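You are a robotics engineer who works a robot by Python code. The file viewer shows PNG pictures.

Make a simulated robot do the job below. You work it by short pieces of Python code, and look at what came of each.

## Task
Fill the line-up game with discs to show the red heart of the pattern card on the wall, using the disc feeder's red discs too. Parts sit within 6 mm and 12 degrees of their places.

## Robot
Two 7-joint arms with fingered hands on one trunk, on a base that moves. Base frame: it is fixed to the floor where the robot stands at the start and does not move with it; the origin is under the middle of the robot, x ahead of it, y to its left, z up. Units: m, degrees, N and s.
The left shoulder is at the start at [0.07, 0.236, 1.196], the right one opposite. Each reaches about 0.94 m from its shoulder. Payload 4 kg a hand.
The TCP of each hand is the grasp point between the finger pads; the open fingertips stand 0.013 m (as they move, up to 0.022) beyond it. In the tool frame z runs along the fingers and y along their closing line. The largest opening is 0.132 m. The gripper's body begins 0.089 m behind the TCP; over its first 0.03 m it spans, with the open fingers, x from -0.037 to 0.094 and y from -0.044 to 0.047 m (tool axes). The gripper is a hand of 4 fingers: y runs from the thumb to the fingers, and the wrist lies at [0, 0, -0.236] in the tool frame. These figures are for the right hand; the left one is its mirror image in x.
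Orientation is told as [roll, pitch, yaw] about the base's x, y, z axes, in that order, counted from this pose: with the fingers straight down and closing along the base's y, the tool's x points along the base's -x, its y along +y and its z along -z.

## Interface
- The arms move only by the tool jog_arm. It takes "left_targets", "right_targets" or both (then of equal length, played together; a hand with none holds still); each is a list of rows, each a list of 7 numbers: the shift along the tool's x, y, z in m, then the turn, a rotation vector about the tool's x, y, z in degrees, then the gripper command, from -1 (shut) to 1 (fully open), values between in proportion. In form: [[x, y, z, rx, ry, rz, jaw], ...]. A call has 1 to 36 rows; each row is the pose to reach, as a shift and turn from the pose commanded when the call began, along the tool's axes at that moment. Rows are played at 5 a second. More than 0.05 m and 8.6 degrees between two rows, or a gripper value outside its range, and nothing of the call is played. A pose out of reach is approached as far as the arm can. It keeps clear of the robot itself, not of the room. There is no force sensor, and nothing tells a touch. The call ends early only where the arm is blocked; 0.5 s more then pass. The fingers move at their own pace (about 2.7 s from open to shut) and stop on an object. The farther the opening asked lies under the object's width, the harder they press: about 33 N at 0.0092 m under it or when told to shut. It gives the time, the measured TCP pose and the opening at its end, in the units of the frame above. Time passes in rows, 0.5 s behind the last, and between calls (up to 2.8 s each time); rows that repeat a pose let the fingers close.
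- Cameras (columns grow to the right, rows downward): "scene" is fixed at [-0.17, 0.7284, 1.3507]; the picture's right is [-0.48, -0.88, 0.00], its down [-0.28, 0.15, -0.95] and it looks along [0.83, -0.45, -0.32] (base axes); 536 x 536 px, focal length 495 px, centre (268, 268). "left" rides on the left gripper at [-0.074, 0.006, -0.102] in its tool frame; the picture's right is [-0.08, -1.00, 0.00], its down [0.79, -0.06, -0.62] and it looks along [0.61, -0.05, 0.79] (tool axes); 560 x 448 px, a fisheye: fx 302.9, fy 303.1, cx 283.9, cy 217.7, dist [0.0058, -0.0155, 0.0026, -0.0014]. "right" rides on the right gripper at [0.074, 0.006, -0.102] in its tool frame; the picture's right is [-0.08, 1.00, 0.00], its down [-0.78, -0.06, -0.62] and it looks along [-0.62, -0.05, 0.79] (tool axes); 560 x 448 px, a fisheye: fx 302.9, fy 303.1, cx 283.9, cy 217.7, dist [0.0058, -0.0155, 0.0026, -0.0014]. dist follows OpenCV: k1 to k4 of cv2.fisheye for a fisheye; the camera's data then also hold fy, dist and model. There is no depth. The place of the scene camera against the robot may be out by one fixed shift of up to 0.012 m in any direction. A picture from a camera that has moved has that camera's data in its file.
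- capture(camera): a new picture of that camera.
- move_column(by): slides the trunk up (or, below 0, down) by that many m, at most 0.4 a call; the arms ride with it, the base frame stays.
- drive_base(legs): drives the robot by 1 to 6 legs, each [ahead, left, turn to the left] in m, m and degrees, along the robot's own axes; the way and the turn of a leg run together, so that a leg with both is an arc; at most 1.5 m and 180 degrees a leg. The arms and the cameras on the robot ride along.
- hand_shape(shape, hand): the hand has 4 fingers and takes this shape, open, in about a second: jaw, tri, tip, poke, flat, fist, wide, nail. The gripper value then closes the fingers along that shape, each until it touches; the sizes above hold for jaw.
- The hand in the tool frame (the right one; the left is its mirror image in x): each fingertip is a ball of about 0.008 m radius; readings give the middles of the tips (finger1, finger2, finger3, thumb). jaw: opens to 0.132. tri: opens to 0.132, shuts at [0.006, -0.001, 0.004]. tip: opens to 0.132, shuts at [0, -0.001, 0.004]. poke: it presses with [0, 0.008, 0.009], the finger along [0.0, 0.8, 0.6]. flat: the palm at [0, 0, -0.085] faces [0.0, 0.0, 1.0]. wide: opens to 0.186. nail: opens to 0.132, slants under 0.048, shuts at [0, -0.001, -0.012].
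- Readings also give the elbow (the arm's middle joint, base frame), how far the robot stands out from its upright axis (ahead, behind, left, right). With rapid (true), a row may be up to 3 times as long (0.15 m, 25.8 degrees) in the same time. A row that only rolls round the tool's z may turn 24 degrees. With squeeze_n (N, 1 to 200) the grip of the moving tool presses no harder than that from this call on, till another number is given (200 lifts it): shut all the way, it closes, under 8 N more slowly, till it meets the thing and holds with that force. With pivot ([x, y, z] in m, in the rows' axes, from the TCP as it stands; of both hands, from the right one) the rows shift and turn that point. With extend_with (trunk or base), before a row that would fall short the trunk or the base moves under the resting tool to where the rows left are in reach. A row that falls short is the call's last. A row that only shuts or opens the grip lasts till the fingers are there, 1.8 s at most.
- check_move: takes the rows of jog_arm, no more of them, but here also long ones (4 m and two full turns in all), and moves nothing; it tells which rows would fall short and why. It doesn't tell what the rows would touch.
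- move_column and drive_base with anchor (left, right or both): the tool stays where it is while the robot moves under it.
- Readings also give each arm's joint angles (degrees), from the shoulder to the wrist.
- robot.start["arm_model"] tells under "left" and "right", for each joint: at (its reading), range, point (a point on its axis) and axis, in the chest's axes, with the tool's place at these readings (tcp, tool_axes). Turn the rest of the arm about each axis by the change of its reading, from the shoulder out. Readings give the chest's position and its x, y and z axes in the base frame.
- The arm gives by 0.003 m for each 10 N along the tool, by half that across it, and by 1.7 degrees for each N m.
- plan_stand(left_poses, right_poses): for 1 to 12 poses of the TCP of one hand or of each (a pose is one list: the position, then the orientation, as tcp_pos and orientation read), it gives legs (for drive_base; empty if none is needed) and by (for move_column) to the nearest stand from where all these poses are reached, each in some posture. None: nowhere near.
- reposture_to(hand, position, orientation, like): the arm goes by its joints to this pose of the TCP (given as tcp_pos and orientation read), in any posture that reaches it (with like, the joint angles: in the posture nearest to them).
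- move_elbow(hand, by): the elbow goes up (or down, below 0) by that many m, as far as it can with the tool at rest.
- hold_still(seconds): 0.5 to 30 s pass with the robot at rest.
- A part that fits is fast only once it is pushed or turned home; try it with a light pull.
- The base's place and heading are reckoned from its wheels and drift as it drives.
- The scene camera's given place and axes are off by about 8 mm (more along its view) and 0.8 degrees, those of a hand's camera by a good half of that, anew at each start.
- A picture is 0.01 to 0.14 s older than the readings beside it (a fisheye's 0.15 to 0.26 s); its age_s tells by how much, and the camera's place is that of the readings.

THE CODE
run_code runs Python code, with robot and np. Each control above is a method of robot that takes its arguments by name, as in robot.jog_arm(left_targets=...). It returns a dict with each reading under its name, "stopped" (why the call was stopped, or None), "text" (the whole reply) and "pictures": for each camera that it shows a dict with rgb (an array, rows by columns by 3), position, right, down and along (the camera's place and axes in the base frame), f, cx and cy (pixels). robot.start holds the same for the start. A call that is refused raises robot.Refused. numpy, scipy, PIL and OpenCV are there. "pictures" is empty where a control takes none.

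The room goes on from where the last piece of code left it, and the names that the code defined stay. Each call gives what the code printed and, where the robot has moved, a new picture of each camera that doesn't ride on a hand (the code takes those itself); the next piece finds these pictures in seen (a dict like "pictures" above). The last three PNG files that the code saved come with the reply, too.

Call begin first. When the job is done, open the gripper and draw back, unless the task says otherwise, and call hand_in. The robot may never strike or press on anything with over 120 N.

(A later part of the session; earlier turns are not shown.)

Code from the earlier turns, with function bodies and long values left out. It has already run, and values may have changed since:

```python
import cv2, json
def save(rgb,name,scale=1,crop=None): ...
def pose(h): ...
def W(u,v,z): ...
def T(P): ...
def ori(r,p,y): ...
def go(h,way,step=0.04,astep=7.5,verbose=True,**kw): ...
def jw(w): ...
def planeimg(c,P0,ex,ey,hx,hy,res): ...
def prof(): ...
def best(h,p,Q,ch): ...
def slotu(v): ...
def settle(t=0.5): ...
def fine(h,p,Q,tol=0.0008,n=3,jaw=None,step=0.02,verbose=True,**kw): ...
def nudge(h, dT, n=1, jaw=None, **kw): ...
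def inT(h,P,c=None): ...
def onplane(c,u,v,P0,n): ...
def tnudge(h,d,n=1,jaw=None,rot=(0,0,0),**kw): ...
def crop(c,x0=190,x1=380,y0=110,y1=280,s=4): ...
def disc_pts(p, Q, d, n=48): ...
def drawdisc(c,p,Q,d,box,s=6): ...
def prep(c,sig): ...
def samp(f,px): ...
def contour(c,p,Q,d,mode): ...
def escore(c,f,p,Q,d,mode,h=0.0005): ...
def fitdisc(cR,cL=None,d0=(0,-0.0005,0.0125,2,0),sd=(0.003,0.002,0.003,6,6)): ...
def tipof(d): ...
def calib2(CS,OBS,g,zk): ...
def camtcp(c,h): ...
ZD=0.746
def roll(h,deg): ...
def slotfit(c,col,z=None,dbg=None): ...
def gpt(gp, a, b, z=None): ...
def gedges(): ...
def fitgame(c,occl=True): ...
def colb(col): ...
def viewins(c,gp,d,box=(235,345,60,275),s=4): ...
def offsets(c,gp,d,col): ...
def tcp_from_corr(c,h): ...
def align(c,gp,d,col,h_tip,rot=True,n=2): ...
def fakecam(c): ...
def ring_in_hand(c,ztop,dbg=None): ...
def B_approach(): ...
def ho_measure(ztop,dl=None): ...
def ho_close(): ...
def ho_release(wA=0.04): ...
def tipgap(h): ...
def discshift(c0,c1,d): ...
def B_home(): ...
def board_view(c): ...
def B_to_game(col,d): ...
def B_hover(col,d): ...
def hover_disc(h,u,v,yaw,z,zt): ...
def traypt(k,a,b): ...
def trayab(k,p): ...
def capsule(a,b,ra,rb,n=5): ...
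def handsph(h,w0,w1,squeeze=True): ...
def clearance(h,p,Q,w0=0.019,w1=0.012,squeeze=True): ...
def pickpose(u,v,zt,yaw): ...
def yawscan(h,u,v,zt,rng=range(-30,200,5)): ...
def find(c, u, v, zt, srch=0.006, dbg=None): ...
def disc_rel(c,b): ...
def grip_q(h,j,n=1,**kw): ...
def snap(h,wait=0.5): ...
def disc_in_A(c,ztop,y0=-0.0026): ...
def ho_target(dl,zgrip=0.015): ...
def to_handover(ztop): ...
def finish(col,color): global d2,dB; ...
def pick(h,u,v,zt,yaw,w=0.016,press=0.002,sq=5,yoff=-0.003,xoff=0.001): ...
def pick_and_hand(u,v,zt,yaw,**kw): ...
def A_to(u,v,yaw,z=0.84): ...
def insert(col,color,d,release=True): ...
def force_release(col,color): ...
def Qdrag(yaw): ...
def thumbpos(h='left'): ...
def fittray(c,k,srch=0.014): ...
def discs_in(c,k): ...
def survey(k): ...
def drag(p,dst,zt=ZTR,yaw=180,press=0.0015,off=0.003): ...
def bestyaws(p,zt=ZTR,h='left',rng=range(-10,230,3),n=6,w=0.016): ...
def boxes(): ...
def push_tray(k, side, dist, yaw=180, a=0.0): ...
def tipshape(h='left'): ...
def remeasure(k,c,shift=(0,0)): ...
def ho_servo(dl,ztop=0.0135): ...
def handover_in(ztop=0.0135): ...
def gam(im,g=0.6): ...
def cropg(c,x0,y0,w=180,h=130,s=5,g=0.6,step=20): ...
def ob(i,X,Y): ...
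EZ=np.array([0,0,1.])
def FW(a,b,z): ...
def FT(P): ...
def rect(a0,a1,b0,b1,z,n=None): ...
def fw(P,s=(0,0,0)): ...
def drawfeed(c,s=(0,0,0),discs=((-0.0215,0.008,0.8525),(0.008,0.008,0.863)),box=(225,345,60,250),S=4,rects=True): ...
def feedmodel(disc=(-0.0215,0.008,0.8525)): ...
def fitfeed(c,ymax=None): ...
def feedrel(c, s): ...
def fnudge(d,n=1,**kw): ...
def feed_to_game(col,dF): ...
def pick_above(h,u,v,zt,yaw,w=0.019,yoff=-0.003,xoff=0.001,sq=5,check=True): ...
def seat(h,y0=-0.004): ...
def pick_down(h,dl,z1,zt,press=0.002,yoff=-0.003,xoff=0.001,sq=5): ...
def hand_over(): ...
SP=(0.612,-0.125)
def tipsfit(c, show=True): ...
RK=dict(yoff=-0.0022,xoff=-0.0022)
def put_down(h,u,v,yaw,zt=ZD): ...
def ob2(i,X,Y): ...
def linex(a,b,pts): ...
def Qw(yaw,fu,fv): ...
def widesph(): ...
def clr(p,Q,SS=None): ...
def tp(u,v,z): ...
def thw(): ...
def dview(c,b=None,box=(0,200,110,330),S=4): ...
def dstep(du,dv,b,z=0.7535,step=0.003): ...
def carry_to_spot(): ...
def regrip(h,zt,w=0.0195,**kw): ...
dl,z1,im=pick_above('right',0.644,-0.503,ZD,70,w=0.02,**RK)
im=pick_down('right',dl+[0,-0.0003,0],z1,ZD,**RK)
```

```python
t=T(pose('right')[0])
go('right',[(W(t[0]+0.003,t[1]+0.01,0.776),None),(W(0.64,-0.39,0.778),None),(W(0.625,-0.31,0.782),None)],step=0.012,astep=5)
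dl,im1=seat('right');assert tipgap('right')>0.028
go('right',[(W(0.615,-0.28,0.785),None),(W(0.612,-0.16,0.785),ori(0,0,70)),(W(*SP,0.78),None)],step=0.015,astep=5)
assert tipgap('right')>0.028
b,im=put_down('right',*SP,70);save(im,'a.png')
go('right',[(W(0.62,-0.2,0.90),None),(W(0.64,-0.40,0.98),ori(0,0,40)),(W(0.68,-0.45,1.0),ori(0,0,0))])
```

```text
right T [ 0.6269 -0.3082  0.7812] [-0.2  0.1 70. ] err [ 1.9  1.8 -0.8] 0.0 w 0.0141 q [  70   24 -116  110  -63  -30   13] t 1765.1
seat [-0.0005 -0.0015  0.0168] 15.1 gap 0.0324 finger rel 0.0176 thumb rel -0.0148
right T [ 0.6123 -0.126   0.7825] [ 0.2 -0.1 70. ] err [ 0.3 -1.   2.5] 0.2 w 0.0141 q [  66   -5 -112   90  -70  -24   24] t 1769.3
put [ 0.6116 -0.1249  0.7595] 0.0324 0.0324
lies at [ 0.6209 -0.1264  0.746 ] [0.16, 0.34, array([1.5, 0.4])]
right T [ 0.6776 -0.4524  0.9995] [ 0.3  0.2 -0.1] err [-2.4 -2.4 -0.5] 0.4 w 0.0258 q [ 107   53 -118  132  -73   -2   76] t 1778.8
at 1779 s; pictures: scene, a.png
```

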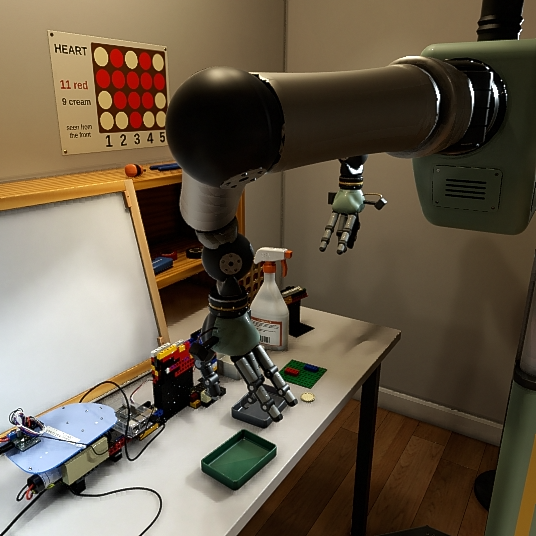

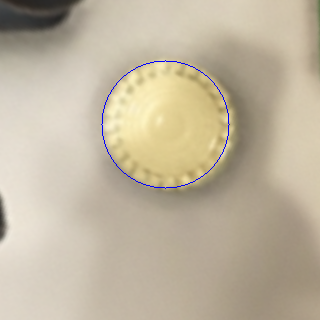

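```python
go('left',[(W(0.62,-0.06,0.86),ori(0,0,75),jw(0.044))],verbose=False)
dl,z1,im0=pick_above('left',0.6205,-0.126,ZD,70,w=0.0195);save(im0,'a.png')
```

```text
clearance (0.0193, 'plate', 'thumb')
far [ 0.6208 -0.1275  0.746 ] [0.24, 0.45, array([0.8, 2.5])]
near [ 0.6197 -0.1287  0.746 ] [0.24, 0.44, array([0.2, 1.5])] in tool [-0.0016 -0.0047  0.0371]
above [-0.001  -0.0032  0.0214] 13.0 z 0.7641 w 0.0182 [[0.0006, 0.0168, 0.0049], [0.0002, -0.0206, 0.0041]]
at 1788 s; pictures: scene, a.png
```

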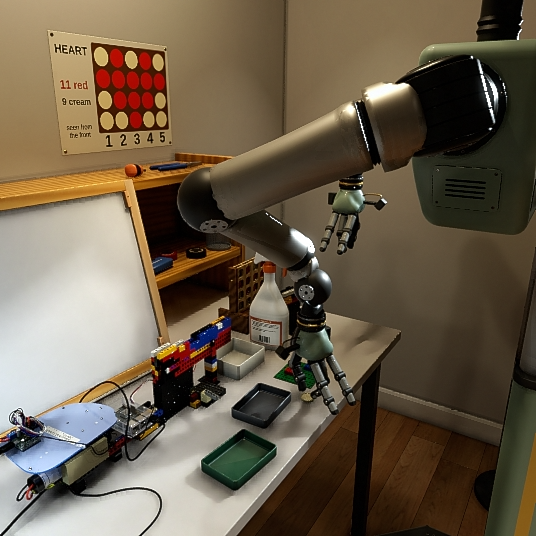

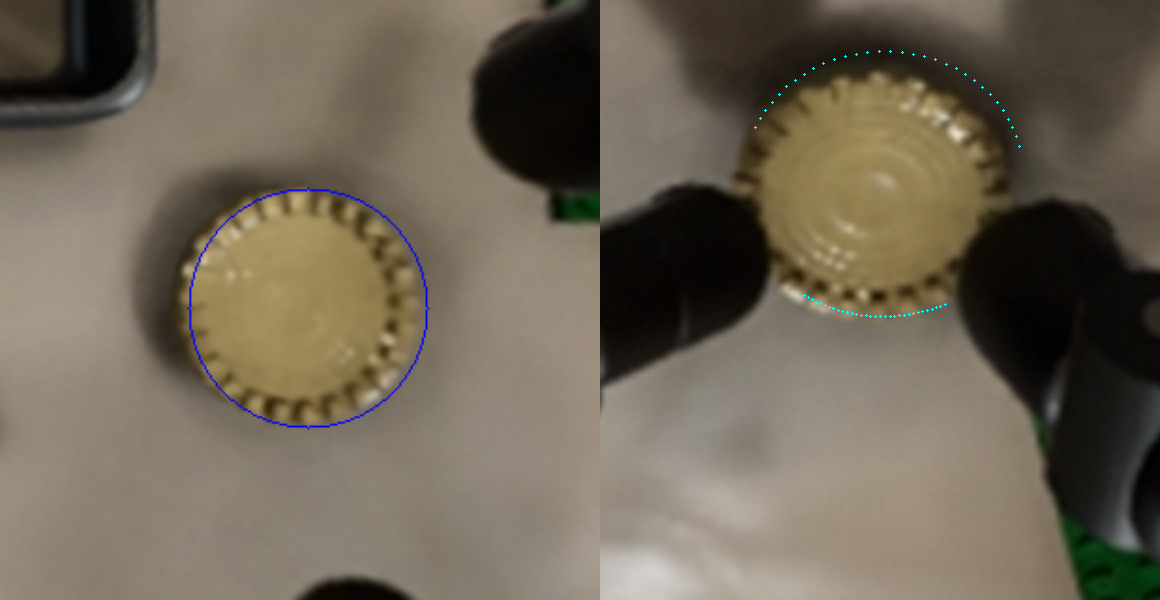

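```python
im=pick_down('left',np.array([-0.0004,-0.0015,0]),z1,ZD,yoff=-0.0037,xoff=0.0004);save(im,'a.png')
```

```text
down z 0.7584 0.7579 w 0.0217 [ 0.002  -0.0032  0.017 ]
closed 0.0314
seat [ 0.002  -0.0045  0.0168] 15.9 gap 0.0314 finger rel 0.0186 thumb rel -0.0128
seat [ 0.002  -0.0045  0.0168] 15.6 gap 0.0314 finger rel 0.0186 thumb rel -0.0128
at 1796 s; pictures: scene, a.png
```

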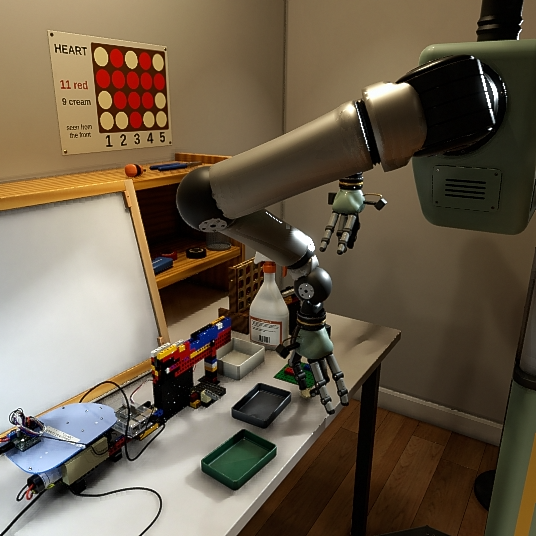

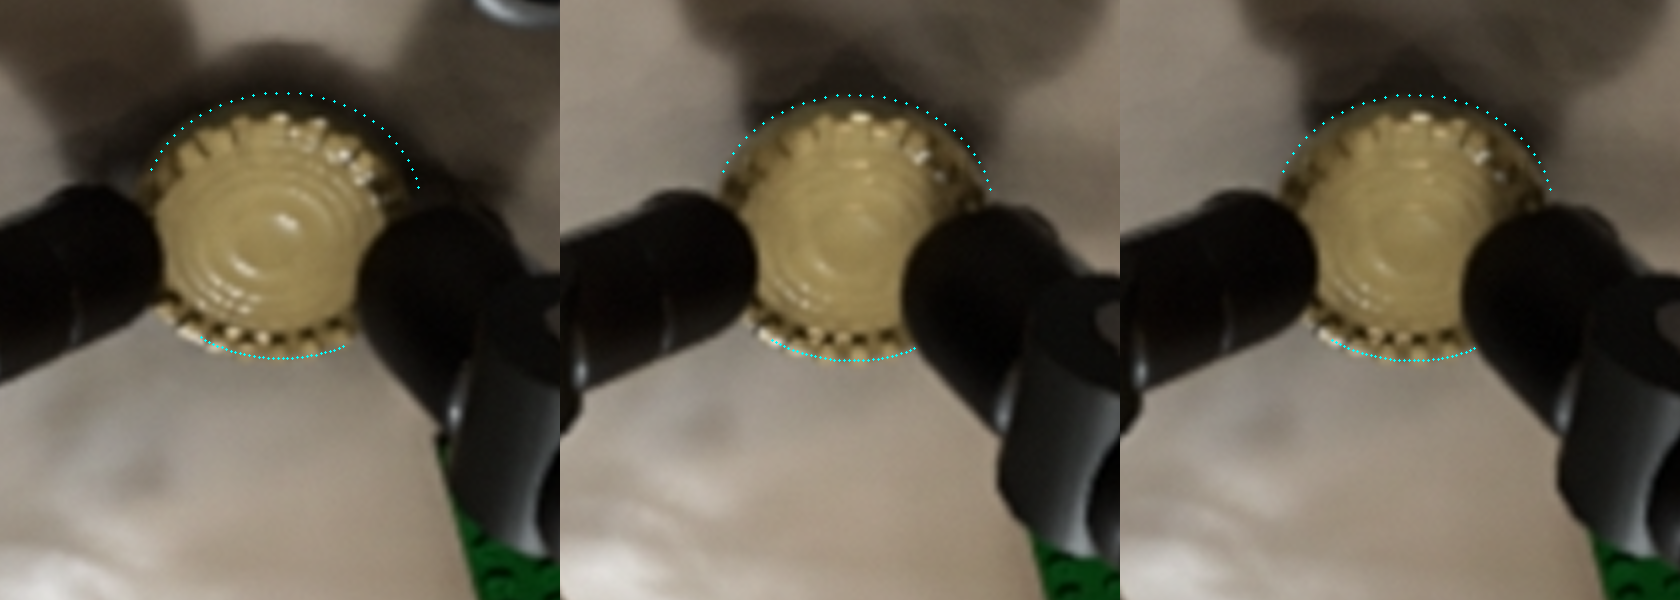

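```python
nudge('left',[0.002,0,0.025],n=5)
dl,im=seat('left');assert abs(dl[0]-0.002)<0.001 and tipgap('left')>0.029
hand_over()
```

```text
seat [ 0.002  -0.0045  0.0168] 14.6 gap 0.0314 finger rel 0.0186 thumb rel -0.0128
left T [ 0.6621 -0.1085  0.8925] [ 0.2 45.  90.2] err [ 2.1 -0.3  0.7] 0.2 w 0.0183 q [  66   63 -109  120  -25    3  -47] t 1801.8
right T [ 0.6602 -0.1508  0.909 ] [-44.8  -0.1 180. ] err [ 0.2  1.  -2.8] 0.2 w 0.018 q [  75   36 -116  118  -19  -11 -118] t 1807.9
in A [ 0.0015 -0.0026  0.0168] pred in B [ 0.0035 -0.0017  0.0395] fit [ 0.0042 -0.0039  0.0399 -1.0321  0.9835] 45
in A [ 0.0015 -0.0026  0.0168] pred in B [ 0.0033 -0.0017  0.0395] fit [ 0.0041 -0.0039  0.04   -0.8112  1.0162] 45
in A [ 0.0015 -0.0026  0.0168] pred in B [0.0005 0.0031 0.0279] fit [ 0.0006  0.0008  0.0278 -1.0056  1.4105] 49
in A [ 0.0015 -0.0026  0.0168] pred in B [0.0002 0.0034 0.028 ] fit [ 0.0004  0.0012  0.0281 -1.5892  1.4591] 47
in A [ 0.0015 -0.0026  0.0168] pred in B [0.0001 0.0034 0.0149] fit [ 0.0005  0.0014  0.0149 -1.6554  0.865 ] 49
grip -1 0.0033 [[0.0237, 0.0791, 0.0033], [-0.0002, 0.0104, 0.0053], [-0.0231, 0.0825, 0.0017], [-0.0004, -0.0092, 0.0034]] None
B width 0.0033 A width 0.0183
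0.0196
at 1815 s; pictures: scene, b.png
```

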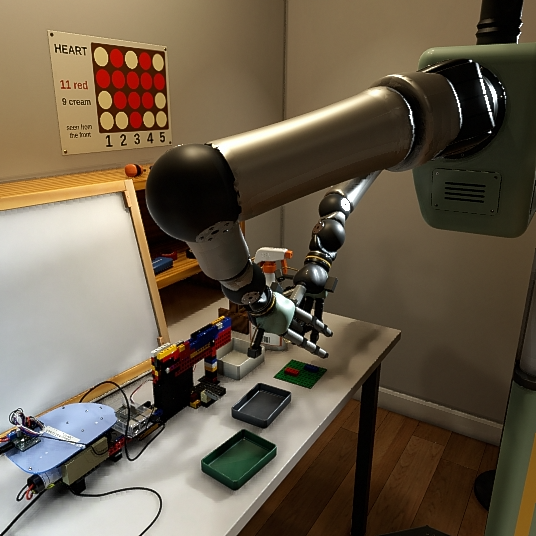

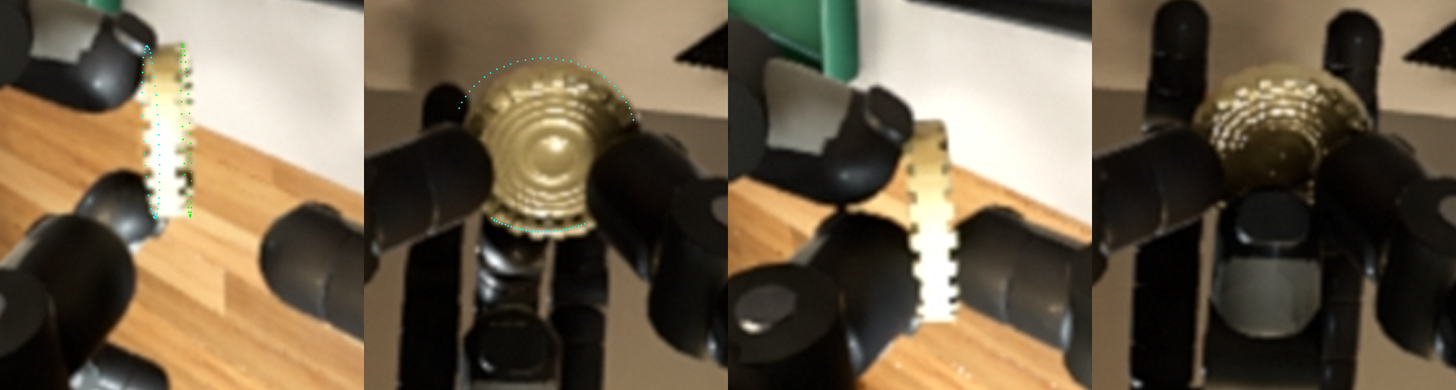

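```python
ok=finish(1,'c')
```

```text
grip -0.394 0.0392 [[-0.0231, 0.1007, -0.0111], [-0.0005, 0.0282, 0.0045], [0.0232, 0.102, -0.0119], [-0.0002, -0.0302, 0.0032]] None
held [ 0.001   0.0017  0.0143  2.4234 -0.5086] 66 [0.0007 0.0008] 0.0033
refit [0.0008 0.0013 0.0144 4.3358 0.1933] 51 tip [0.0008 0.0001 0.0303]
right T [ 0.9531 -0.3505  0.9748] [  0.1   0.1 -91.1] err [ 1.5 -1.5  2.5] 0.4 w 0.0033 q [  97   12 -119   59  -69   20  140] t 1830.0
hover [ 0.9507 -0.4231 -0.9371] [ 0.7  1.9 18.1] [-4.2 -0.3]
above [ 0.4 -0.9 -0.2] [0.2 0.1]
tip in [-0.1 -0.8 -2.8] (0.98, 0.0, 0.0)
in [ -0.4  -1.5 -11.3] [0.1 0.1] shift (0.95, 0.0, 0.0)
{1: ['c', 'c', 'r', 'c'], 2: ['c', 'r', 'r', 'r'], 3: ['r', 'r', 'r', 'c'], 4: ['c', 'r', 'r', 'r'], 5: ['c', 'c', 'r', 'c']}
at 1843 s; pictures: scene, b.png, c.png
```

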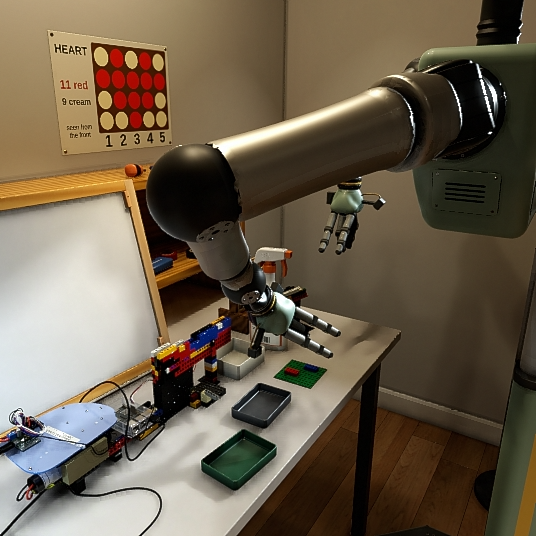

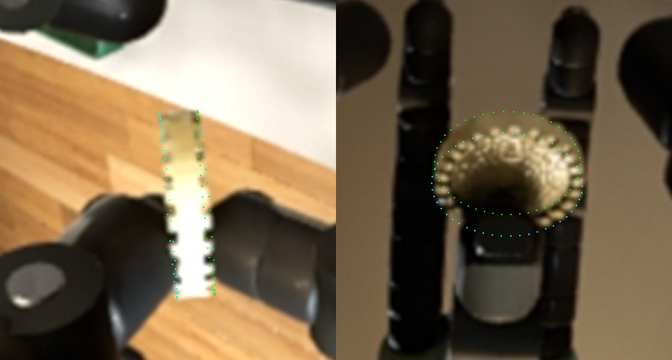

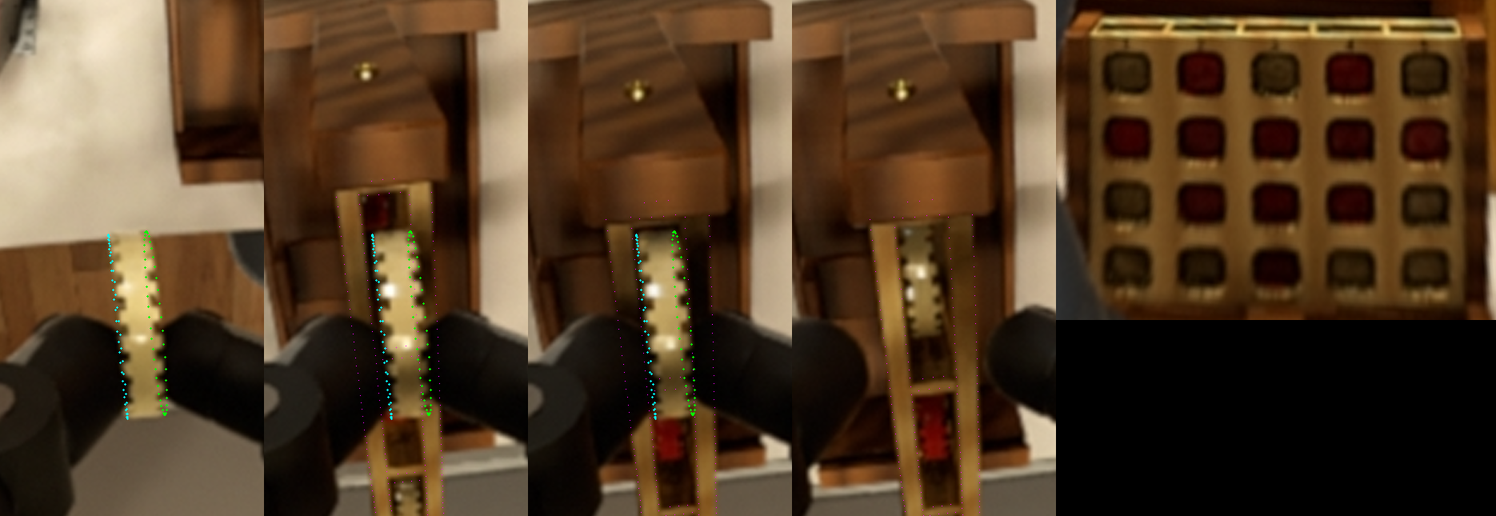

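```python
go('left',[(W(0.64,-0.03,0.90),ori(0,0,90),jw(0.06)),(W(0.60,0.15,0.98),ori(0,0,90),1.0)],verbose=False)
Qv=ori(0,-25,0)
go('right',[(W(0.74,-0.44,0.97),Qv,1.0)])
c=snap('right',1.0)
fr,xs,ys=planeimg(c,W(0.944,-0.4225,0.845),W(0,-1,0),-EZ,0.115,0.095,0.0003)
go('right',[(W(0.66,-0.47,1.0),ori(0,0,0),1.0),(W(0.60,-0.50,1.0),ori(0,0,40),1.0)])
s0=robot.start['pictures']['scene']['rgb'];s1=robot.capture(camera='scene')['pictures']['scene']['rgb']
card=cv2.resize(np.asarray(s1)[25:160,45:180].astype(np.uint8),(fr.shape[0],fr.shape[0]),interpolation=cv2.INTER_CUBIC)
save(np.hstack([gam(fr,0.6),card]),'a.png')
save(np.hstack([np.asarray(s0)[200:536,0:420],np.asarray(s1)[200:536,0:420]]),'b.png',2)
```

```text
right T [ 0.7428 -0.4402  0.9694] [  0.1 -24.6   0.1] err [ 2.8 -0.2 -0.6] 0.4 w 0.0842 q [ 102   52 -124  135  -61  -36   75] t 1846.9
!! None ['right hand out of reach, approached as far as the arm can: row 9 (row 9: joint 4, 5 at its end (1 is at the shoulder); short by 0.007 m and 3.0 degrees)']
right T [ 0.6127 -0.4923  0.9983] [ 0.  -0.1 30.1] err [12.7  7.7 -1.7] 9.9 w 0.131 q [  96   68 -104  144  -83   -6   44] t 1850.5
at 1850 s; pictures: scene, a.png, b.png
```

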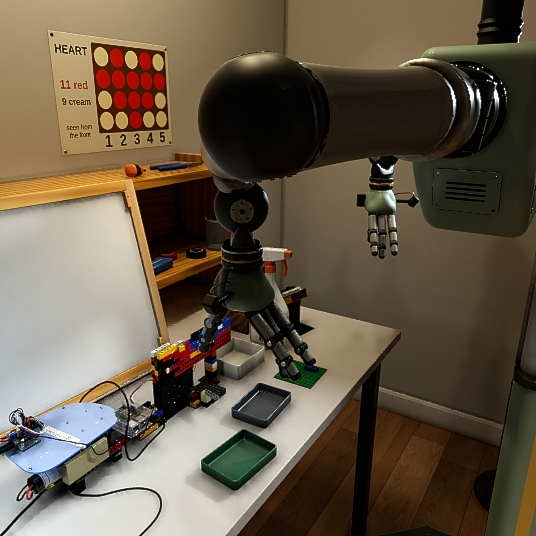

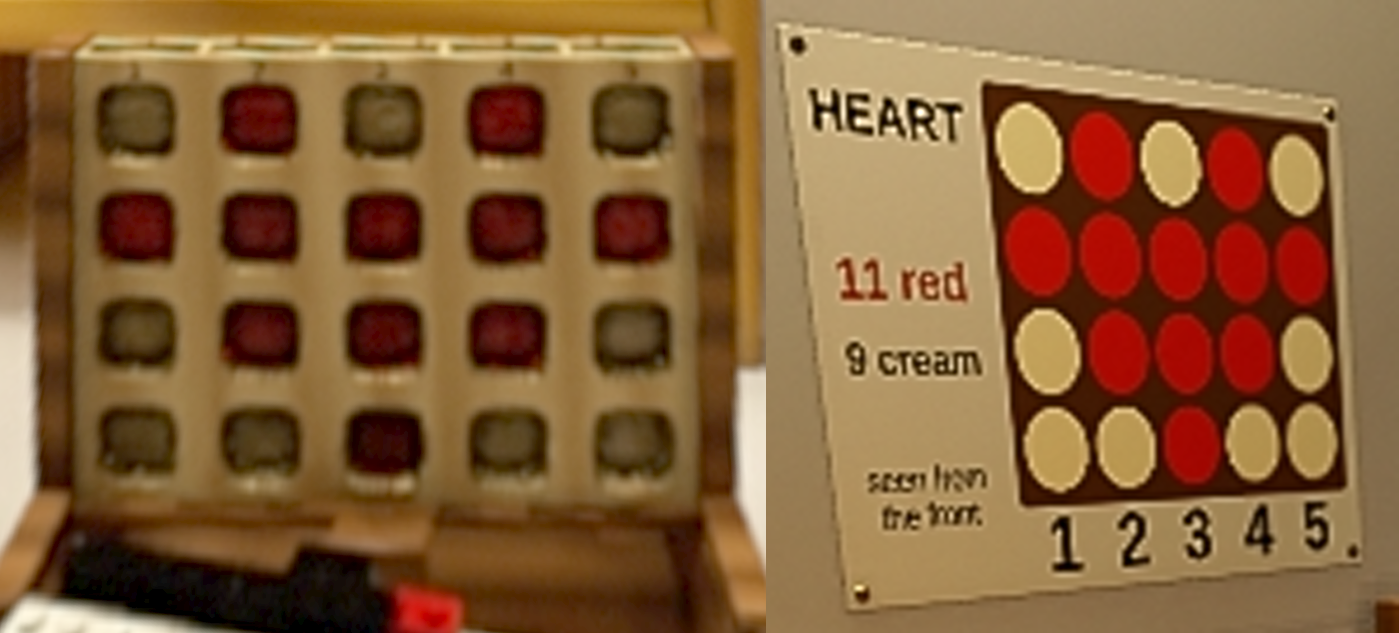

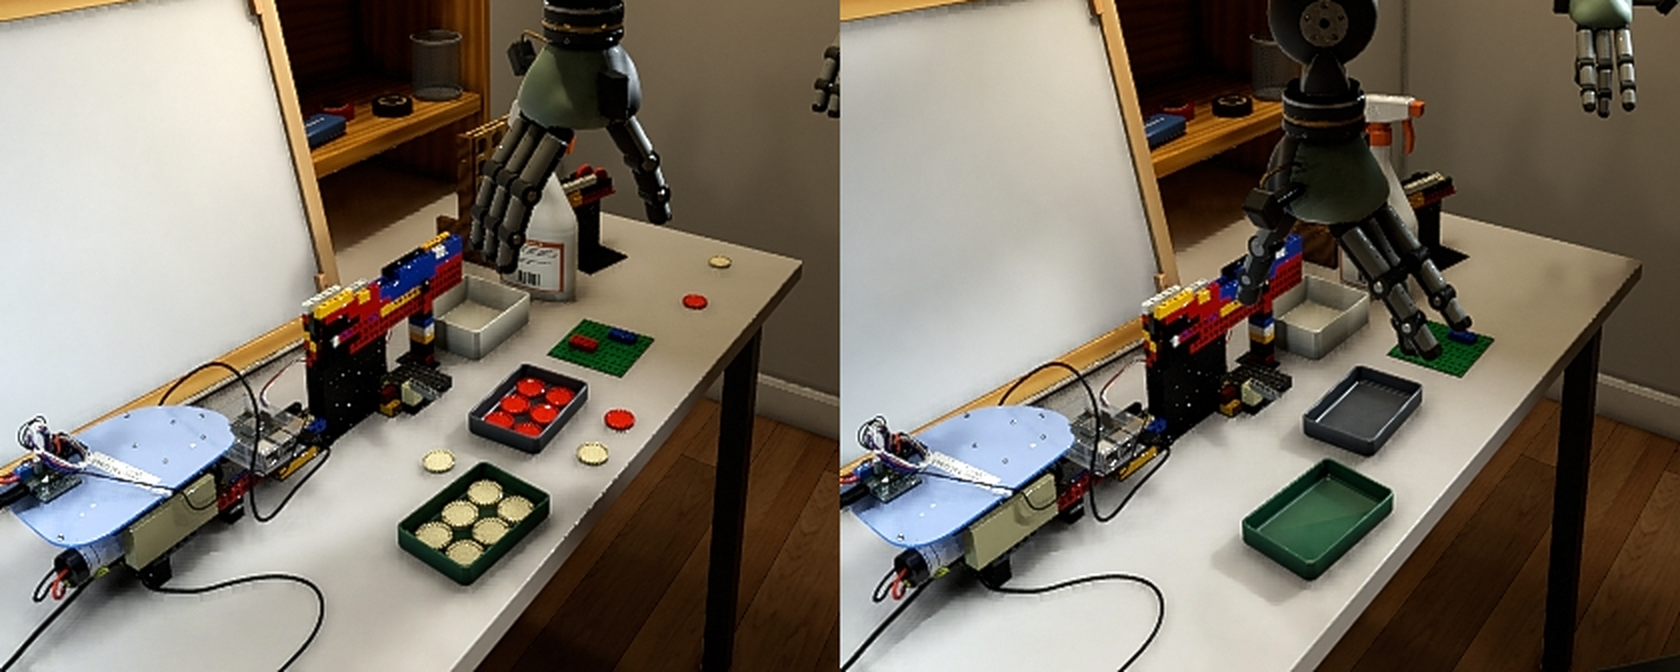

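Request:
hand_in()

```text
Handed in.
```

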